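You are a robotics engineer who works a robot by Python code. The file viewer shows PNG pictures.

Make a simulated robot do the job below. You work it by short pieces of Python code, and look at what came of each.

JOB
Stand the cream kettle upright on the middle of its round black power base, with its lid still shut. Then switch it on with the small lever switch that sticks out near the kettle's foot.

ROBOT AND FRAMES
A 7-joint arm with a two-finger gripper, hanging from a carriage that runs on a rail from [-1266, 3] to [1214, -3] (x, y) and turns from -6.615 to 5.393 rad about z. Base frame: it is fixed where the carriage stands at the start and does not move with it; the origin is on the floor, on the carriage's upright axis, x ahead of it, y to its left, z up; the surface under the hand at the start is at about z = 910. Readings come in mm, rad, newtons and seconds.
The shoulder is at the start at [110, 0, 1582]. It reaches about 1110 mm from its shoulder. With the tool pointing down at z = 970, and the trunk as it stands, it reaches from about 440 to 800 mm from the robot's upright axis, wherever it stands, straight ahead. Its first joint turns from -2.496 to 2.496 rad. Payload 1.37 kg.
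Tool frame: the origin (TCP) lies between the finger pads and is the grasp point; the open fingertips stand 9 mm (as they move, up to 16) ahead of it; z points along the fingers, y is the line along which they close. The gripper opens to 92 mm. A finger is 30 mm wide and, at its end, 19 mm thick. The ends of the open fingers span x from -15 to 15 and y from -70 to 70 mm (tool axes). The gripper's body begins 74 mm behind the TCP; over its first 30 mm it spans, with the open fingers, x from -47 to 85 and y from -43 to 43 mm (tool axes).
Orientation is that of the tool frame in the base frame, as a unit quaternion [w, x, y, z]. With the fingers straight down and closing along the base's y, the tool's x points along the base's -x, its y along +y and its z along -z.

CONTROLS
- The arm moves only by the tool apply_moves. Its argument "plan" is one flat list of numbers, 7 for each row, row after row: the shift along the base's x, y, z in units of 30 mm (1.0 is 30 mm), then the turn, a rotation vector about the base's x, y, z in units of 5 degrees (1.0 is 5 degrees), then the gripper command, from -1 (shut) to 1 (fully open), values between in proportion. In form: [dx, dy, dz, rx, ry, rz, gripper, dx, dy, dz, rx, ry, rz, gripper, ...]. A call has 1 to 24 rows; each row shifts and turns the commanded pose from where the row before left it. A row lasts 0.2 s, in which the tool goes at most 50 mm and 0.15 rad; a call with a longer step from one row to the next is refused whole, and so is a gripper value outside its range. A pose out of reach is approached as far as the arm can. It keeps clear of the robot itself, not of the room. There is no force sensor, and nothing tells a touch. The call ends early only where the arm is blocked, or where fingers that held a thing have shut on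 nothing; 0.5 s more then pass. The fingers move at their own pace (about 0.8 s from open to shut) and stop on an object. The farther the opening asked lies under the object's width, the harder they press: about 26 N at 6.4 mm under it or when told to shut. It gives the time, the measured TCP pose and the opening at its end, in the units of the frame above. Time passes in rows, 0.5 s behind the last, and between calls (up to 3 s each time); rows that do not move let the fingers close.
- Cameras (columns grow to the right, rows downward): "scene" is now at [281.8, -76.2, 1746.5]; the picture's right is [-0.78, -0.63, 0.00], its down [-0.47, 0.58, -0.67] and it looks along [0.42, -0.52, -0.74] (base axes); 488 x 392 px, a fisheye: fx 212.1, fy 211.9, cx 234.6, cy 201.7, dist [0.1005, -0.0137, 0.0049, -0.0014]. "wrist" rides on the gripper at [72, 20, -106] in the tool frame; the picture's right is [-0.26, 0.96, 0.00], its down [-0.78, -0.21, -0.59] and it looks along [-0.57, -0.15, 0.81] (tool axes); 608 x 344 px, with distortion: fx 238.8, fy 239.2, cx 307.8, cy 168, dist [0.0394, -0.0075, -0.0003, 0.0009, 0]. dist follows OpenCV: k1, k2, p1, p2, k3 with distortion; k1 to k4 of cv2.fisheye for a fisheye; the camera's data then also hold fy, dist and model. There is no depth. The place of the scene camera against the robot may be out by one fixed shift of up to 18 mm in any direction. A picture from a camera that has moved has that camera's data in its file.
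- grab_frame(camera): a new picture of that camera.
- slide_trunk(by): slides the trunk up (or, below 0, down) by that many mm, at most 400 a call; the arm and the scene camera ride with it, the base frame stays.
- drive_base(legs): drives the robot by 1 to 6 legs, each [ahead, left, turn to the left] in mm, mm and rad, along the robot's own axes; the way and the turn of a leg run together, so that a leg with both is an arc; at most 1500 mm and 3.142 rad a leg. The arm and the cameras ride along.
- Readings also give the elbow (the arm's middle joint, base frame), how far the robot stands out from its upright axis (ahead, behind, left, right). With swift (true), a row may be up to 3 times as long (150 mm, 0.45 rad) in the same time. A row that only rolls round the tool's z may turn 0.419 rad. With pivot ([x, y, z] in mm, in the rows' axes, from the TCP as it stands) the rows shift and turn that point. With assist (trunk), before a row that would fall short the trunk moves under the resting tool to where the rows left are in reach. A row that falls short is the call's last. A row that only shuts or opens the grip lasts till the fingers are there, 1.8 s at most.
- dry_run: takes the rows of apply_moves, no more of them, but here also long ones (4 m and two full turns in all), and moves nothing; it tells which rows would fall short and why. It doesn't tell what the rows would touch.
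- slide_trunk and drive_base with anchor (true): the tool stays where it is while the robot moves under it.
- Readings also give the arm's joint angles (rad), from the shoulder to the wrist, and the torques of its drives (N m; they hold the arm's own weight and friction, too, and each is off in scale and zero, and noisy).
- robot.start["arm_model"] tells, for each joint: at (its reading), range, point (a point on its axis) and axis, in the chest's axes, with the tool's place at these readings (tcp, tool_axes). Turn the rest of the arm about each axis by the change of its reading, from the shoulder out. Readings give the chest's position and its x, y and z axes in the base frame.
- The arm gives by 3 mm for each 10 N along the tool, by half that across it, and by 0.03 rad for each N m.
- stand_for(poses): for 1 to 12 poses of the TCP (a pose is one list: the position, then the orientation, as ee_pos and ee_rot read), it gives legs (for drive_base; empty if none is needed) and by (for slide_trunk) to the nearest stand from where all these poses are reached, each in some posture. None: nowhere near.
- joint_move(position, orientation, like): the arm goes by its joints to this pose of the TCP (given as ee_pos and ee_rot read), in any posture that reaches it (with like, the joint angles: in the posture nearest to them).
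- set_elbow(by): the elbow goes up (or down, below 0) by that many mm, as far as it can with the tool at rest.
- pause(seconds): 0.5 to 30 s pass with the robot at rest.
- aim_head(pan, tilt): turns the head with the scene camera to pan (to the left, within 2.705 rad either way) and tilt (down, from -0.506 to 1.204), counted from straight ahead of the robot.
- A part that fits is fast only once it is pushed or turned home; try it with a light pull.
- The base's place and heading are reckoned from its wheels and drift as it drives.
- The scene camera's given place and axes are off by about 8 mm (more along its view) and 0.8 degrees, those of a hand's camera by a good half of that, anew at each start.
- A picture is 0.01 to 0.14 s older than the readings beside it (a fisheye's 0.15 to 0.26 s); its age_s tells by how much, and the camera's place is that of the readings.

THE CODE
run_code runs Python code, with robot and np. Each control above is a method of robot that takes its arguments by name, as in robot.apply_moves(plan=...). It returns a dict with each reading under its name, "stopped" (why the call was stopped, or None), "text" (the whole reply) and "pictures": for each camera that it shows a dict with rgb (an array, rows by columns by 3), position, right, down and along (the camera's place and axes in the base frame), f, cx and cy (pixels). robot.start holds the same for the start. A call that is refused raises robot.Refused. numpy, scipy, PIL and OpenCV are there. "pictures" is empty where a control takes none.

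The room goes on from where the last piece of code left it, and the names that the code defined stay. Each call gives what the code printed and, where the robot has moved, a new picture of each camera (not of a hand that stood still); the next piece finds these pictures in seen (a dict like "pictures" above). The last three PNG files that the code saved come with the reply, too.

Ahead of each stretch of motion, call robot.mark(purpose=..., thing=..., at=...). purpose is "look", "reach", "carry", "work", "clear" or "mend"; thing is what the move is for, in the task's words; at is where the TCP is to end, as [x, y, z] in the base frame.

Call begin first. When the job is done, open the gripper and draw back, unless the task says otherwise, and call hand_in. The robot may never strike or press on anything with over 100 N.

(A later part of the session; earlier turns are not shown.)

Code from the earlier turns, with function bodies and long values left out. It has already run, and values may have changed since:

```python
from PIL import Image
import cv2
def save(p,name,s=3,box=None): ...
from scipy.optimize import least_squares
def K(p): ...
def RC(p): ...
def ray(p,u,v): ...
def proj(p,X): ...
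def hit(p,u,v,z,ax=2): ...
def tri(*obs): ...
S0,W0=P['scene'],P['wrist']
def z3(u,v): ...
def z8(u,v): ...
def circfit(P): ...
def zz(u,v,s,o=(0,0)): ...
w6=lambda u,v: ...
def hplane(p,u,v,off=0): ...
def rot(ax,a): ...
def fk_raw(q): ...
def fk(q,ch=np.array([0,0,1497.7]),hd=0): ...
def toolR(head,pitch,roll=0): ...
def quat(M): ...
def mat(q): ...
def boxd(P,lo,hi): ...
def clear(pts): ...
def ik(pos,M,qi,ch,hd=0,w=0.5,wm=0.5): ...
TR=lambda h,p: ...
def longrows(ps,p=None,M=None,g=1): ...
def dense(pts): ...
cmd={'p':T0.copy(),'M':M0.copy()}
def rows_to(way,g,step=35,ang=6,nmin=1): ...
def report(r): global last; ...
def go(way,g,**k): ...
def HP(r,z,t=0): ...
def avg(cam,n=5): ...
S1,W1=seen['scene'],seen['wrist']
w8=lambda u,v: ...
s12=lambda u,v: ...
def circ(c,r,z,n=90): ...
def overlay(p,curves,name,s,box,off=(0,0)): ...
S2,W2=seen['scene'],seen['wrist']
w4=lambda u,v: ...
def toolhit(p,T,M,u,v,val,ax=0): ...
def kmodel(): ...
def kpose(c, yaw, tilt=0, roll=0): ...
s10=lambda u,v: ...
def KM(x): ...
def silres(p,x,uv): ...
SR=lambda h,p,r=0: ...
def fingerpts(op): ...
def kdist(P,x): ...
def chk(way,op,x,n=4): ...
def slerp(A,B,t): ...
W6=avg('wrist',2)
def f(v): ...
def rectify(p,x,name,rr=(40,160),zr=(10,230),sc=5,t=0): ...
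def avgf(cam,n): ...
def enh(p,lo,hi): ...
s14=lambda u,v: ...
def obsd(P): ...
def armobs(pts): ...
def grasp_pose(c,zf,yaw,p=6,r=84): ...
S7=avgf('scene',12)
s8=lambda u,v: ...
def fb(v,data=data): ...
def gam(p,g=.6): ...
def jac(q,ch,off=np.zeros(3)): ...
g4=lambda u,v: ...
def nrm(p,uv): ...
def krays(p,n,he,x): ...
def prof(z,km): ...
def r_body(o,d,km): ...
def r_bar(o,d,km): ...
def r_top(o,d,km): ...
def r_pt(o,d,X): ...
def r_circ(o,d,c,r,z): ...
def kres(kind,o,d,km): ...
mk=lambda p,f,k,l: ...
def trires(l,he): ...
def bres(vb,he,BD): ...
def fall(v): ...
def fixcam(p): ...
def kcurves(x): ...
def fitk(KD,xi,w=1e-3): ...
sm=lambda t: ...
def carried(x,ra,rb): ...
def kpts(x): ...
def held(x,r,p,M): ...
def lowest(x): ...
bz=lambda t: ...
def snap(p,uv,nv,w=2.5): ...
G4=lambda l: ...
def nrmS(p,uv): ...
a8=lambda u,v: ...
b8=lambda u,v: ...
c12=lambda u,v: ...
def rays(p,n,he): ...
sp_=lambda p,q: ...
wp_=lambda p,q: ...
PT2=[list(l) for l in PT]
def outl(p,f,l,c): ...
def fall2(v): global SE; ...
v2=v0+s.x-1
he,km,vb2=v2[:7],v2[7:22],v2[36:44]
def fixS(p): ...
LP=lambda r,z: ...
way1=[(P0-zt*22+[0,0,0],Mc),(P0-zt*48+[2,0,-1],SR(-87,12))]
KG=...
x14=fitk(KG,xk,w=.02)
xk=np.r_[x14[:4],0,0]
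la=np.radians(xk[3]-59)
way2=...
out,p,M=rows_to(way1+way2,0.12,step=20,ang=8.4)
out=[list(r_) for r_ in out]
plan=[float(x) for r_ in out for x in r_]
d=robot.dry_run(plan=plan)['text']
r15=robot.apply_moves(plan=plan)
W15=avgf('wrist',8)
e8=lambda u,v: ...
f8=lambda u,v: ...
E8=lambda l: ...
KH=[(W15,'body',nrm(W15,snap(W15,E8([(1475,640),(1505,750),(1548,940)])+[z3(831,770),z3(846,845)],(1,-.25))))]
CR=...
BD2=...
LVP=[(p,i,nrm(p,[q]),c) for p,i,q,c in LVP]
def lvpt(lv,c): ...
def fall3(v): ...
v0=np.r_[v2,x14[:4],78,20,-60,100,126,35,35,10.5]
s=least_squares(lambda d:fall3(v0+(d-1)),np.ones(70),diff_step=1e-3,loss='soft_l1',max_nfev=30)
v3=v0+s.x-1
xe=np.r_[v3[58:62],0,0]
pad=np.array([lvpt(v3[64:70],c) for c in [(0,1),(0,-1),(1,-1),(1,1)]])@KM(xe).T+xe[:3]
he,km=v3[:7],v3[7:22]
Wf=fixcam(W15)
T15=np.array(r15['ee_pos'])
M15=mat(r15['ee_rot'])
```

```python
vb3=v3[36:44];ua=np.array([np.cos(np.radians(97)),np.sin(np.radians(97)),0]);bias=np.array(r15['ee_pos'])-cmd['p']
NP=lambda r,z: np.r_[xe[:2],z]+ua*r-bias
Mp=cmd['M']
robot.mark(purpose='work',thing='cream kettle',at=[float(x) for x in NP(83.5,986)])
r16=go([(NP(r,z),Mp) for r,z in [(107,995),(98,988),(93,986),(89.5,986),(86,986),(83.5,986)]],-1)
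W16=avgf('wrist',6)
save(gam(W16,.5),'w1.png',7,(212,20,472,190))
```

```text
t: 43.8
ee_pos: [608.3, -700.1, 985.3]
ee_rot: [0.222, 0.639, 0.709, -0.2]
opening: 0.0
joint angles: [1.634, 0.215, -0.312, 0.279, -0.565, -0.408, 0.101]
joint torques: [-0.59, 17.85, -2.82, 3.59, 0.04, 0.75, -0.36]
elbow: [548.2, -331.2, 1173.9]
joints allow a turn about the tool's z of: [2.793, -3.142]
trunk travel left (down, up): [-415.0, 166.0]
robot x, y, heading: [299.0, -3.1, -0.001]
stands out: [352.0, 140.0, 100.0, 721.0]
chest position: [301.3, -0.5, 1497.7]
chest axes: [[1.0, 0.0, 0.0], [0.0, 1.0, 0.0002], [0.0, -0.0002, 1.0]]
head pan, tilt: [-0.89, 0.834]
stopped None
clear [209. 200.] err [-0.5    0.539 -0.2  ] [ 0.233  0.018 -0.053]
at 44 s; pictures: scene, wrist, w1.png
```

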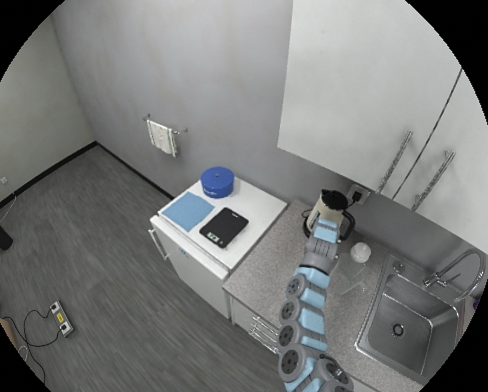

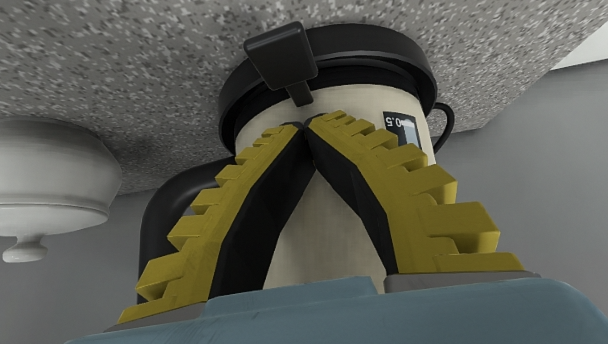

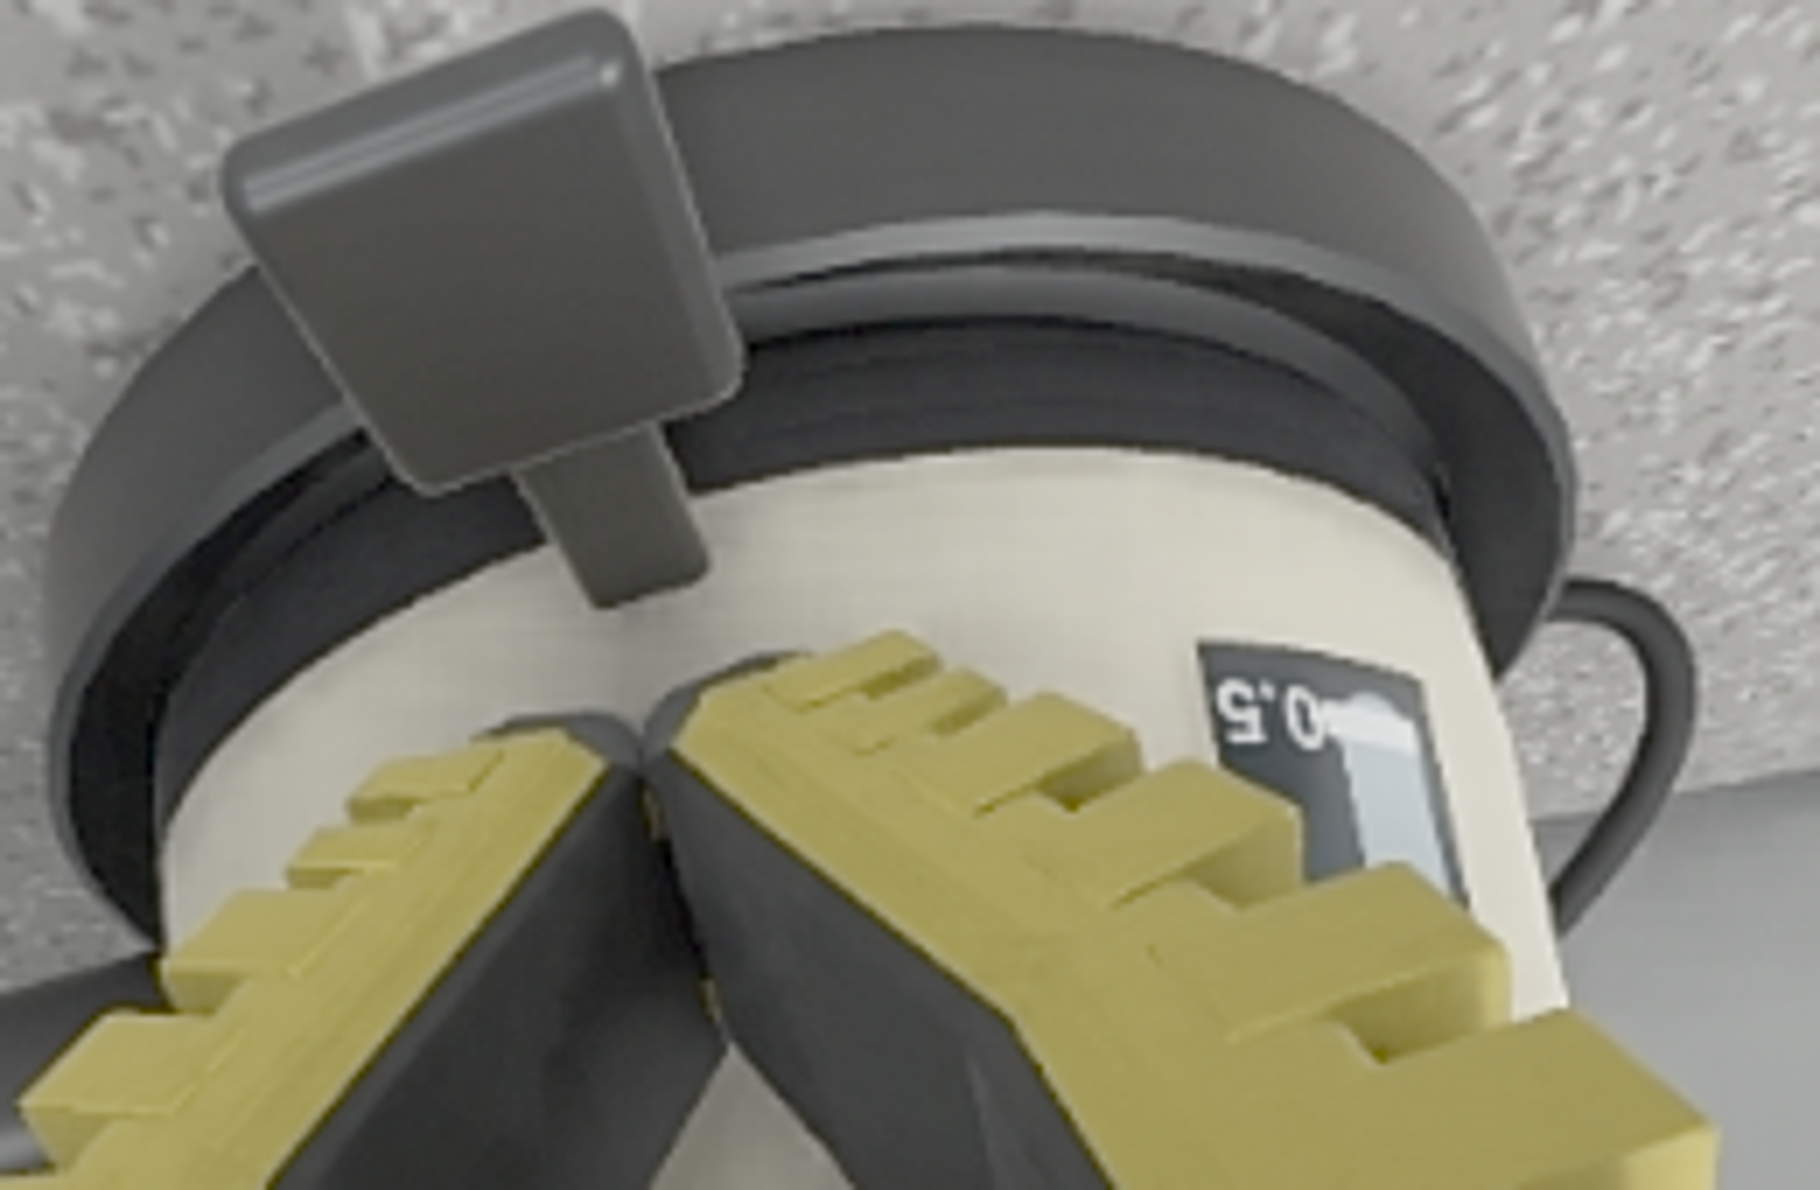

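```python
h7=lambda u,v: zz(u,v,7,(212,20));Wf=fixcam(W16)
def cen(p,l,r,z,c): 
    o,d=rays(p,nrm(p,l),he);s=least_squares(lambda c_:r_circ(o,d,c+c_-1,r,z),np.ones(2),diff_step=1e-3);return c+s.x-1,np.std(s.fun).round(2)
kc=cen(W16,[h7(*q) for q in [(180,805),(240,705),(350,620),(480,562),(720,490),(880,460),(1060,446),(1240,460),(1360,498),(1430,545)]],v3[62],xe[2]+v3[63],xe[:2])
bf=cen(W16,[h7(*q) for q in [(55,520),(120,380),(245,270),(680,63),(830,35),(1000,26),(1180,45),(1330,100),(1450,200)]],vb3[2],vb3[3],vb3[:2])
bt=cen(W16,[h7(*q) for q in [(1578,500),(1555,600),(1510,665),(48,780),(75,870),(140,945),(180,510),(330,410),(800,240),(1050,213),(1300,255),(1480,350)]],vb3[4],vb3[5],vb3[:2])
print(kc,bf,bt)
pad=np.array([hit(Wf,*h7(*q),950.8) for q in [(420,503),(755,392),(640,52),(228,215)]]);print(pad,pad.mean(0))
```

```text
(array([ 618.823, -785.923]), np.float64(0.46)) (array([ 619.721, -787.256]), np.float64(0.24)) (array([ 619.859, -788.059]), np.float64(0.57))
[[ 592.755 -692.759  950.8  ]
 [ 617.863 -688.47   950.8  ]
 [ 613.493 -660.766  950.8  ]
 [ 588.756 -665.315  950.8  ]] [ 603.217 -676.827  950.8  ]
at 44 s; pictures: none, as the robot has not moved
```

```python
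bias=np.array(r16['ee_pos'])-cmd['p'];pc=pad.mean(0);ul=np.array([np.cos(np.radians(99)),np.sin(np.radians(99)),0])
PP=lambda dz,dr=0: pc+[0,0,dz]+ul*dr-Mp@[15,0,9]-bias
robot.mark(purpose='work',thing='lever switch',at=[float(x) for x in PP(-10)])
r17=go([(PP(14,-6),Mp),(PP(6),Mp),(PP(0),Mp),(PP(-4),Mp),(PP(-7.5),Mp),(PP(-10,-.5),Mp)],-1)
W17=avgf('wrist',4)
J=jac(np.array(r17['joint angles']),np.array(r17['chest position']));print('Fz',np.linalg.lstsq(J[1:6,2:],(np.array(r17['joint torques'])-r16['joint torques'])[1:6],rcond=None)[0])
save(gam(W17,.6),'w1.png',6,(200,20,480,200))
```

```text
t: 45.2
ee_pos: [603.8, -684.4, 958.6]
ee_rot: [0.222, 0.638, 0.71, -0.199]
opening: 0.0
joint angles: [1.648, 0.192, -0.318, 0.283, -0.583, -0.391, 0.086]
joint torques: [-0.64, 14.05, -2.47, -1.37, 0.13, -0.23, -0.29]
elbow: [548.3, -316.1, 1156.1]
joints allow a turn about the tool's z of: [2.793, -3.142]
trunk travel left (down, up): [-415.0, 166.0]
robot x, y, heading: [299.0, -3.1, -0.001]
stands out: [352.0, 140.0, 100.0, 705.0]
chest position: [301.3, -0.6, 1498.1]
chest axes: [[1.0, 0.0, 0.0], [0.0, 1.0, 0.0002], [0.0, -0.0002, 1.0]]
head pan, tilt: [-0.89, 0.834]
stopped None
clear [237. 173.] err [-0.739  0.546  1.624] [ 0.312 -0.007  0.127]
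Fz [-2.347]
at 45 s; pictures: scene, wrist, w1.png
```

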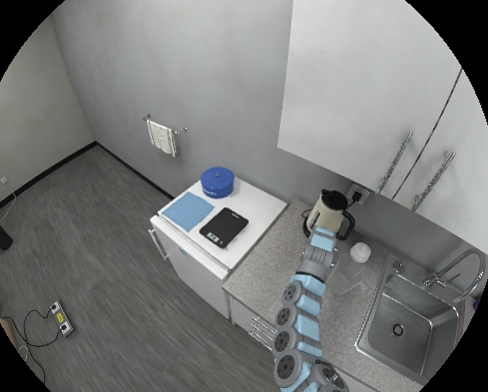

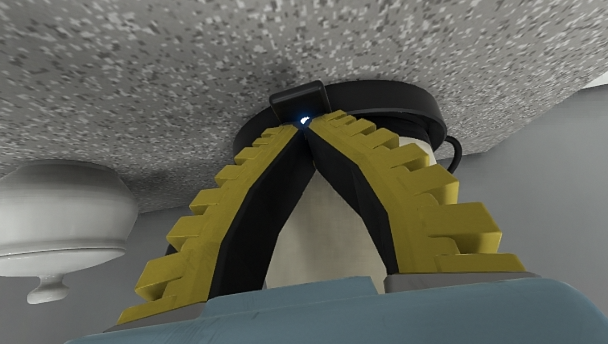

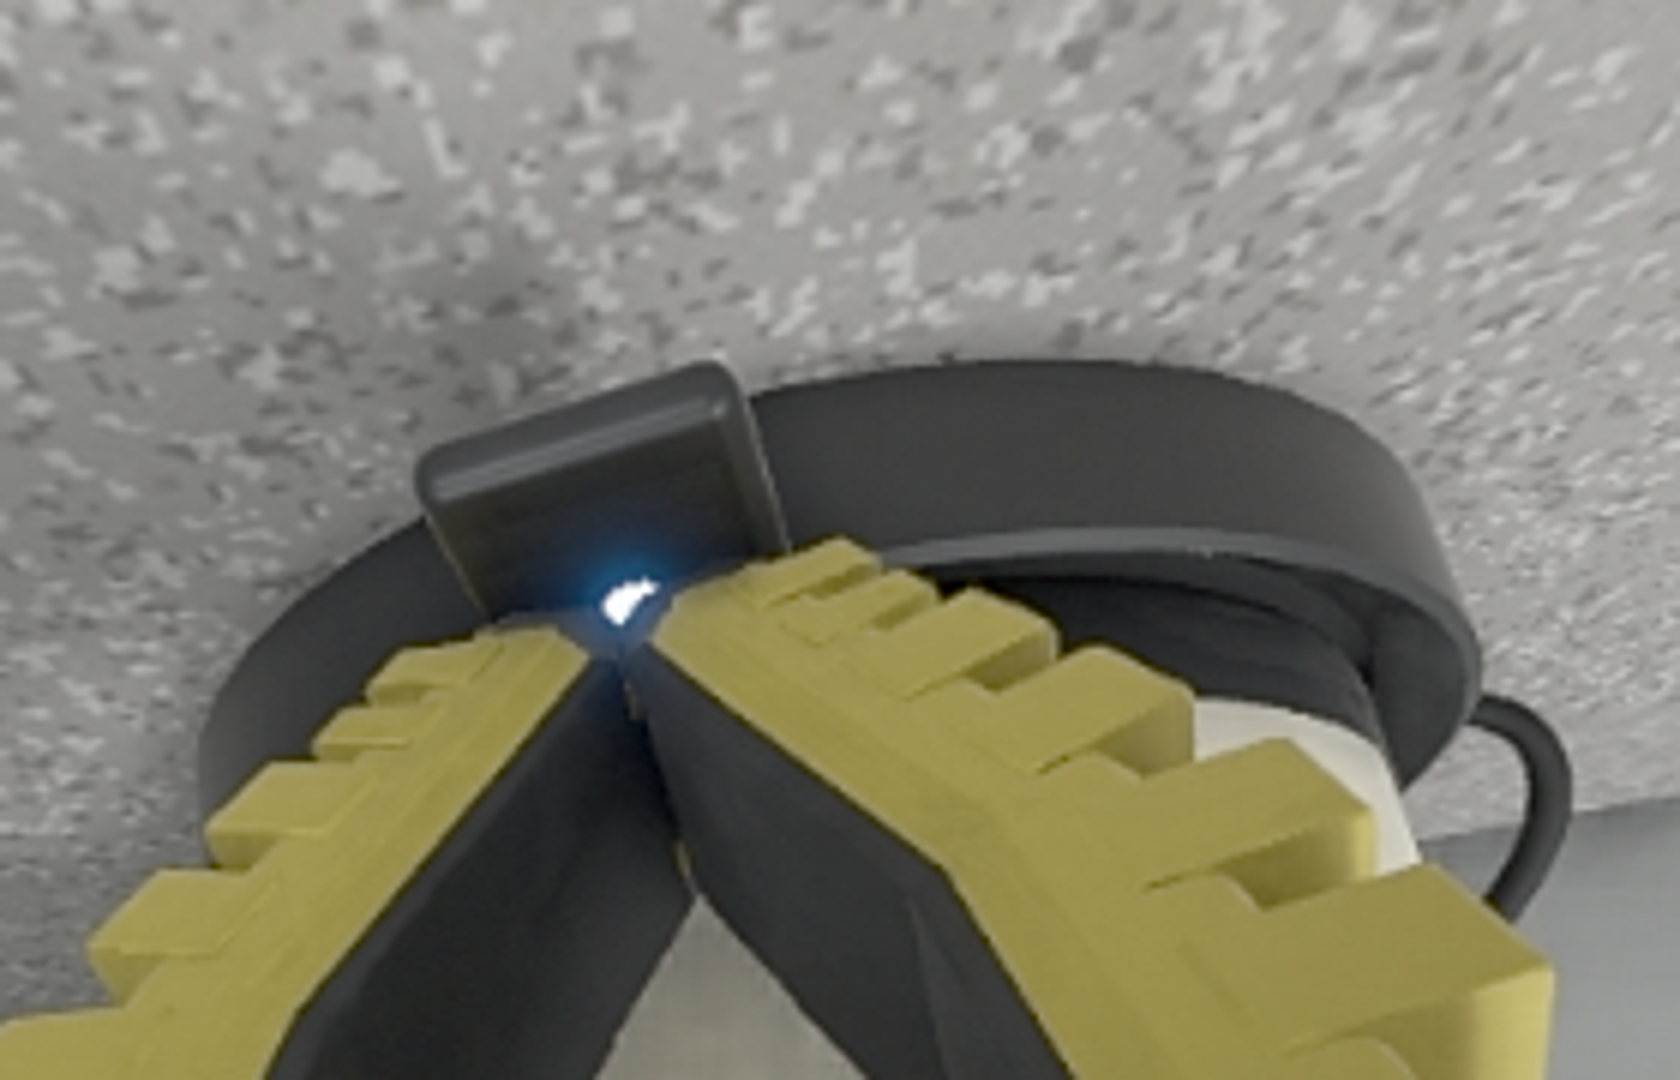

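```python
P0=cmd['p'].copy()
way=[(P0+[0,5,16],Mp),(P0+[10,28,42],Mp),(P0+[26,60,68],Mp),(P0+[38,92,90],Mp),(P0+[44,115,104],Mp)]
out,p,M=rows_to(way,-1,step=48);out=[list(r_) for r_ in out]
for r_,g_ in zip(out,[-1,-.5,.2,1,1]): r_[6]=g_
print([obsd(fingerpts(92)@M_.T+p_).min().round() for p_,M_ in way]);chk(way,92,xe)
plan=[float(x) for r_ in out for x in r_];d=robot.dry_run(plan=plan)['text'];print(len(out),d);assert d.startswith('every') and len(out)==5
robot.mark(purpose='clear',thing='lever switch',at=[float(x) for x in p])
r18=robot.apply_moves(plan=plan);cmd.update(p=p,M=M);report(r18)
```

```text
[np.float64(46.0), np.float64(52.0), np.float64(56.0), np.float64(65.0), np.float64(70.0)]
[ 605. -680.  973.] [22.3 30.6 86.6 43.7]
[ 615. -657.  999.] [33.8 42.7 87.2 62.2]
[ 631. -625. 1025.] [53.2 69.7 97.  88.2]
[ 643. -593. 1047.] [ 79.9 104.5 125.7 113.2]
[ 649. -570. 1061.] [108.5 135.6 149.  133.2]
5 every row is in reach
t: 46.6
ee_pos: [649.8, -568.8, 1060.3]
ee_rot: [0.227, 0.635, 0.71, -0.201]
opening: 91.9
joint angles: [1.279, 0.127, -0.389, 0.482, -0.852, -0.525, -0.099]
joint torques: [-0.3, 15.17, -1.07, 3.22, 0.14, 0.25, -0.36]
elbow: [629.2, -213.7, 1183.4]
joints allow a turn about the tool's z of: [3.142, -3.84]
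trunk travel left (down, up): [-415.0, 166.0]
robot x, y, heading: [299.0, -3.1, -0.001]
stands out: [420.0, 140.0, 100.0, 594.0]
chest position: [301.1, -1.3, 1496.8]
chest axes: [[1.0, -0.0001, 0.0001], [0.0001, 1.0, 0.0002], [-0.0001, -0.0002, 1.0]]
head pan, tilt: [-0.89, 0.834]
stopped None
clear [199. 276.] err [ 1.261  1.146 -0.676] [-0.293 -0.197  0.435]
at 47 s; pictures: scene, wrist
```

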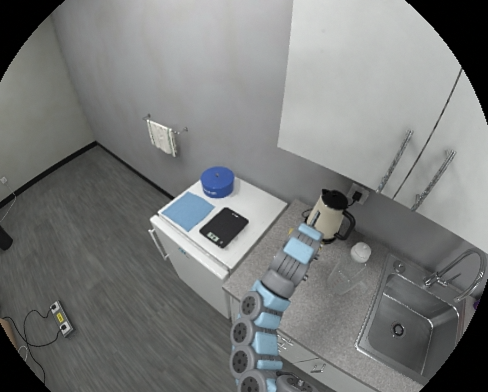

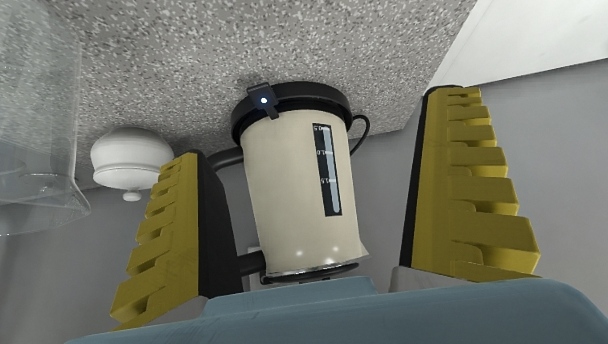

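```python
W18=avgf('wrist',4);S18=avgf('scene',12)
a=dict(W18);a['rgb']=np.ascontiguousarray(gam(W18,.7)['rgb'][60:310,190:400][::-1,::-1]);save(a,'w1.png',5)
ims=[]
for p in (S7,S18):
    fl=p['fl'];g=((fl[...,1]+fl[...,2])/2-fl[...,0])[180:320,260:390]
    ims.append(np.vstack([cv2.resize(enh(p,20,210)['rgb'][180:320,260:390],None,fx=5,fy=5,interpolation=cv2.INTER_CUBIC),cv2.resize(np.dstack([np.clip((g+4)*255/8,0,255).astype(np.uint8)]*3),None,fx=5,fy=5,interpolation=cv2.INTER_CUBIC)]))
Image.fromarray(np.hstack(ims)).save('a.png')
```

```text
at 47 s; pictures: w1.png, a.png
```

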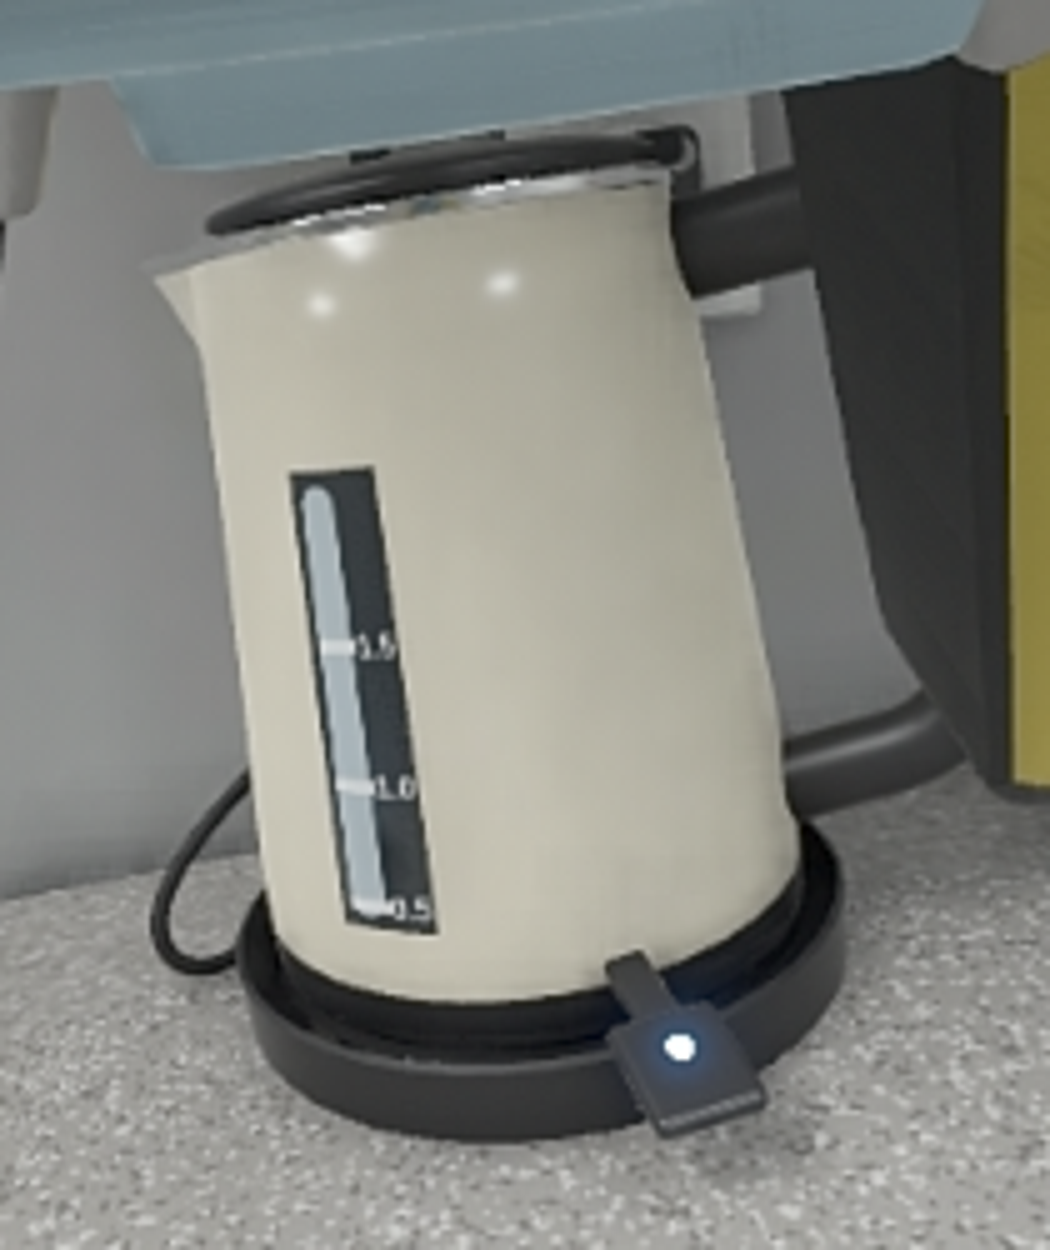

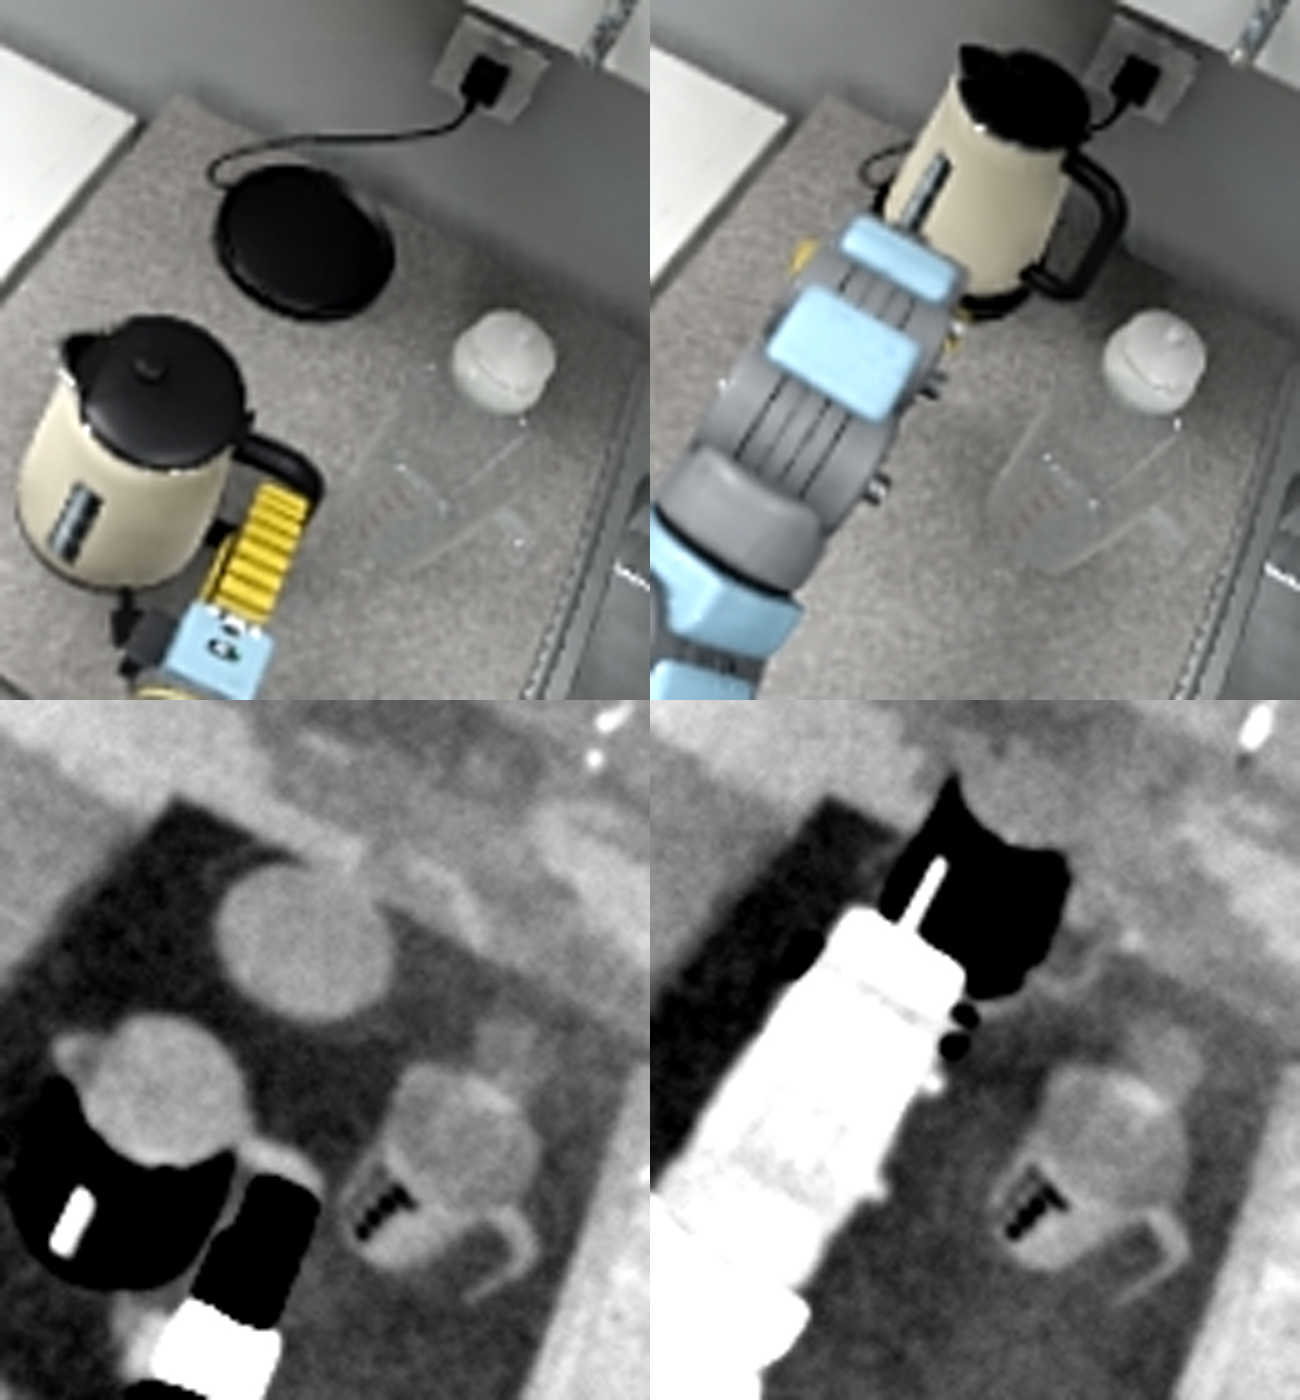

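Request:
hand_in()

```text
Handed in.
```

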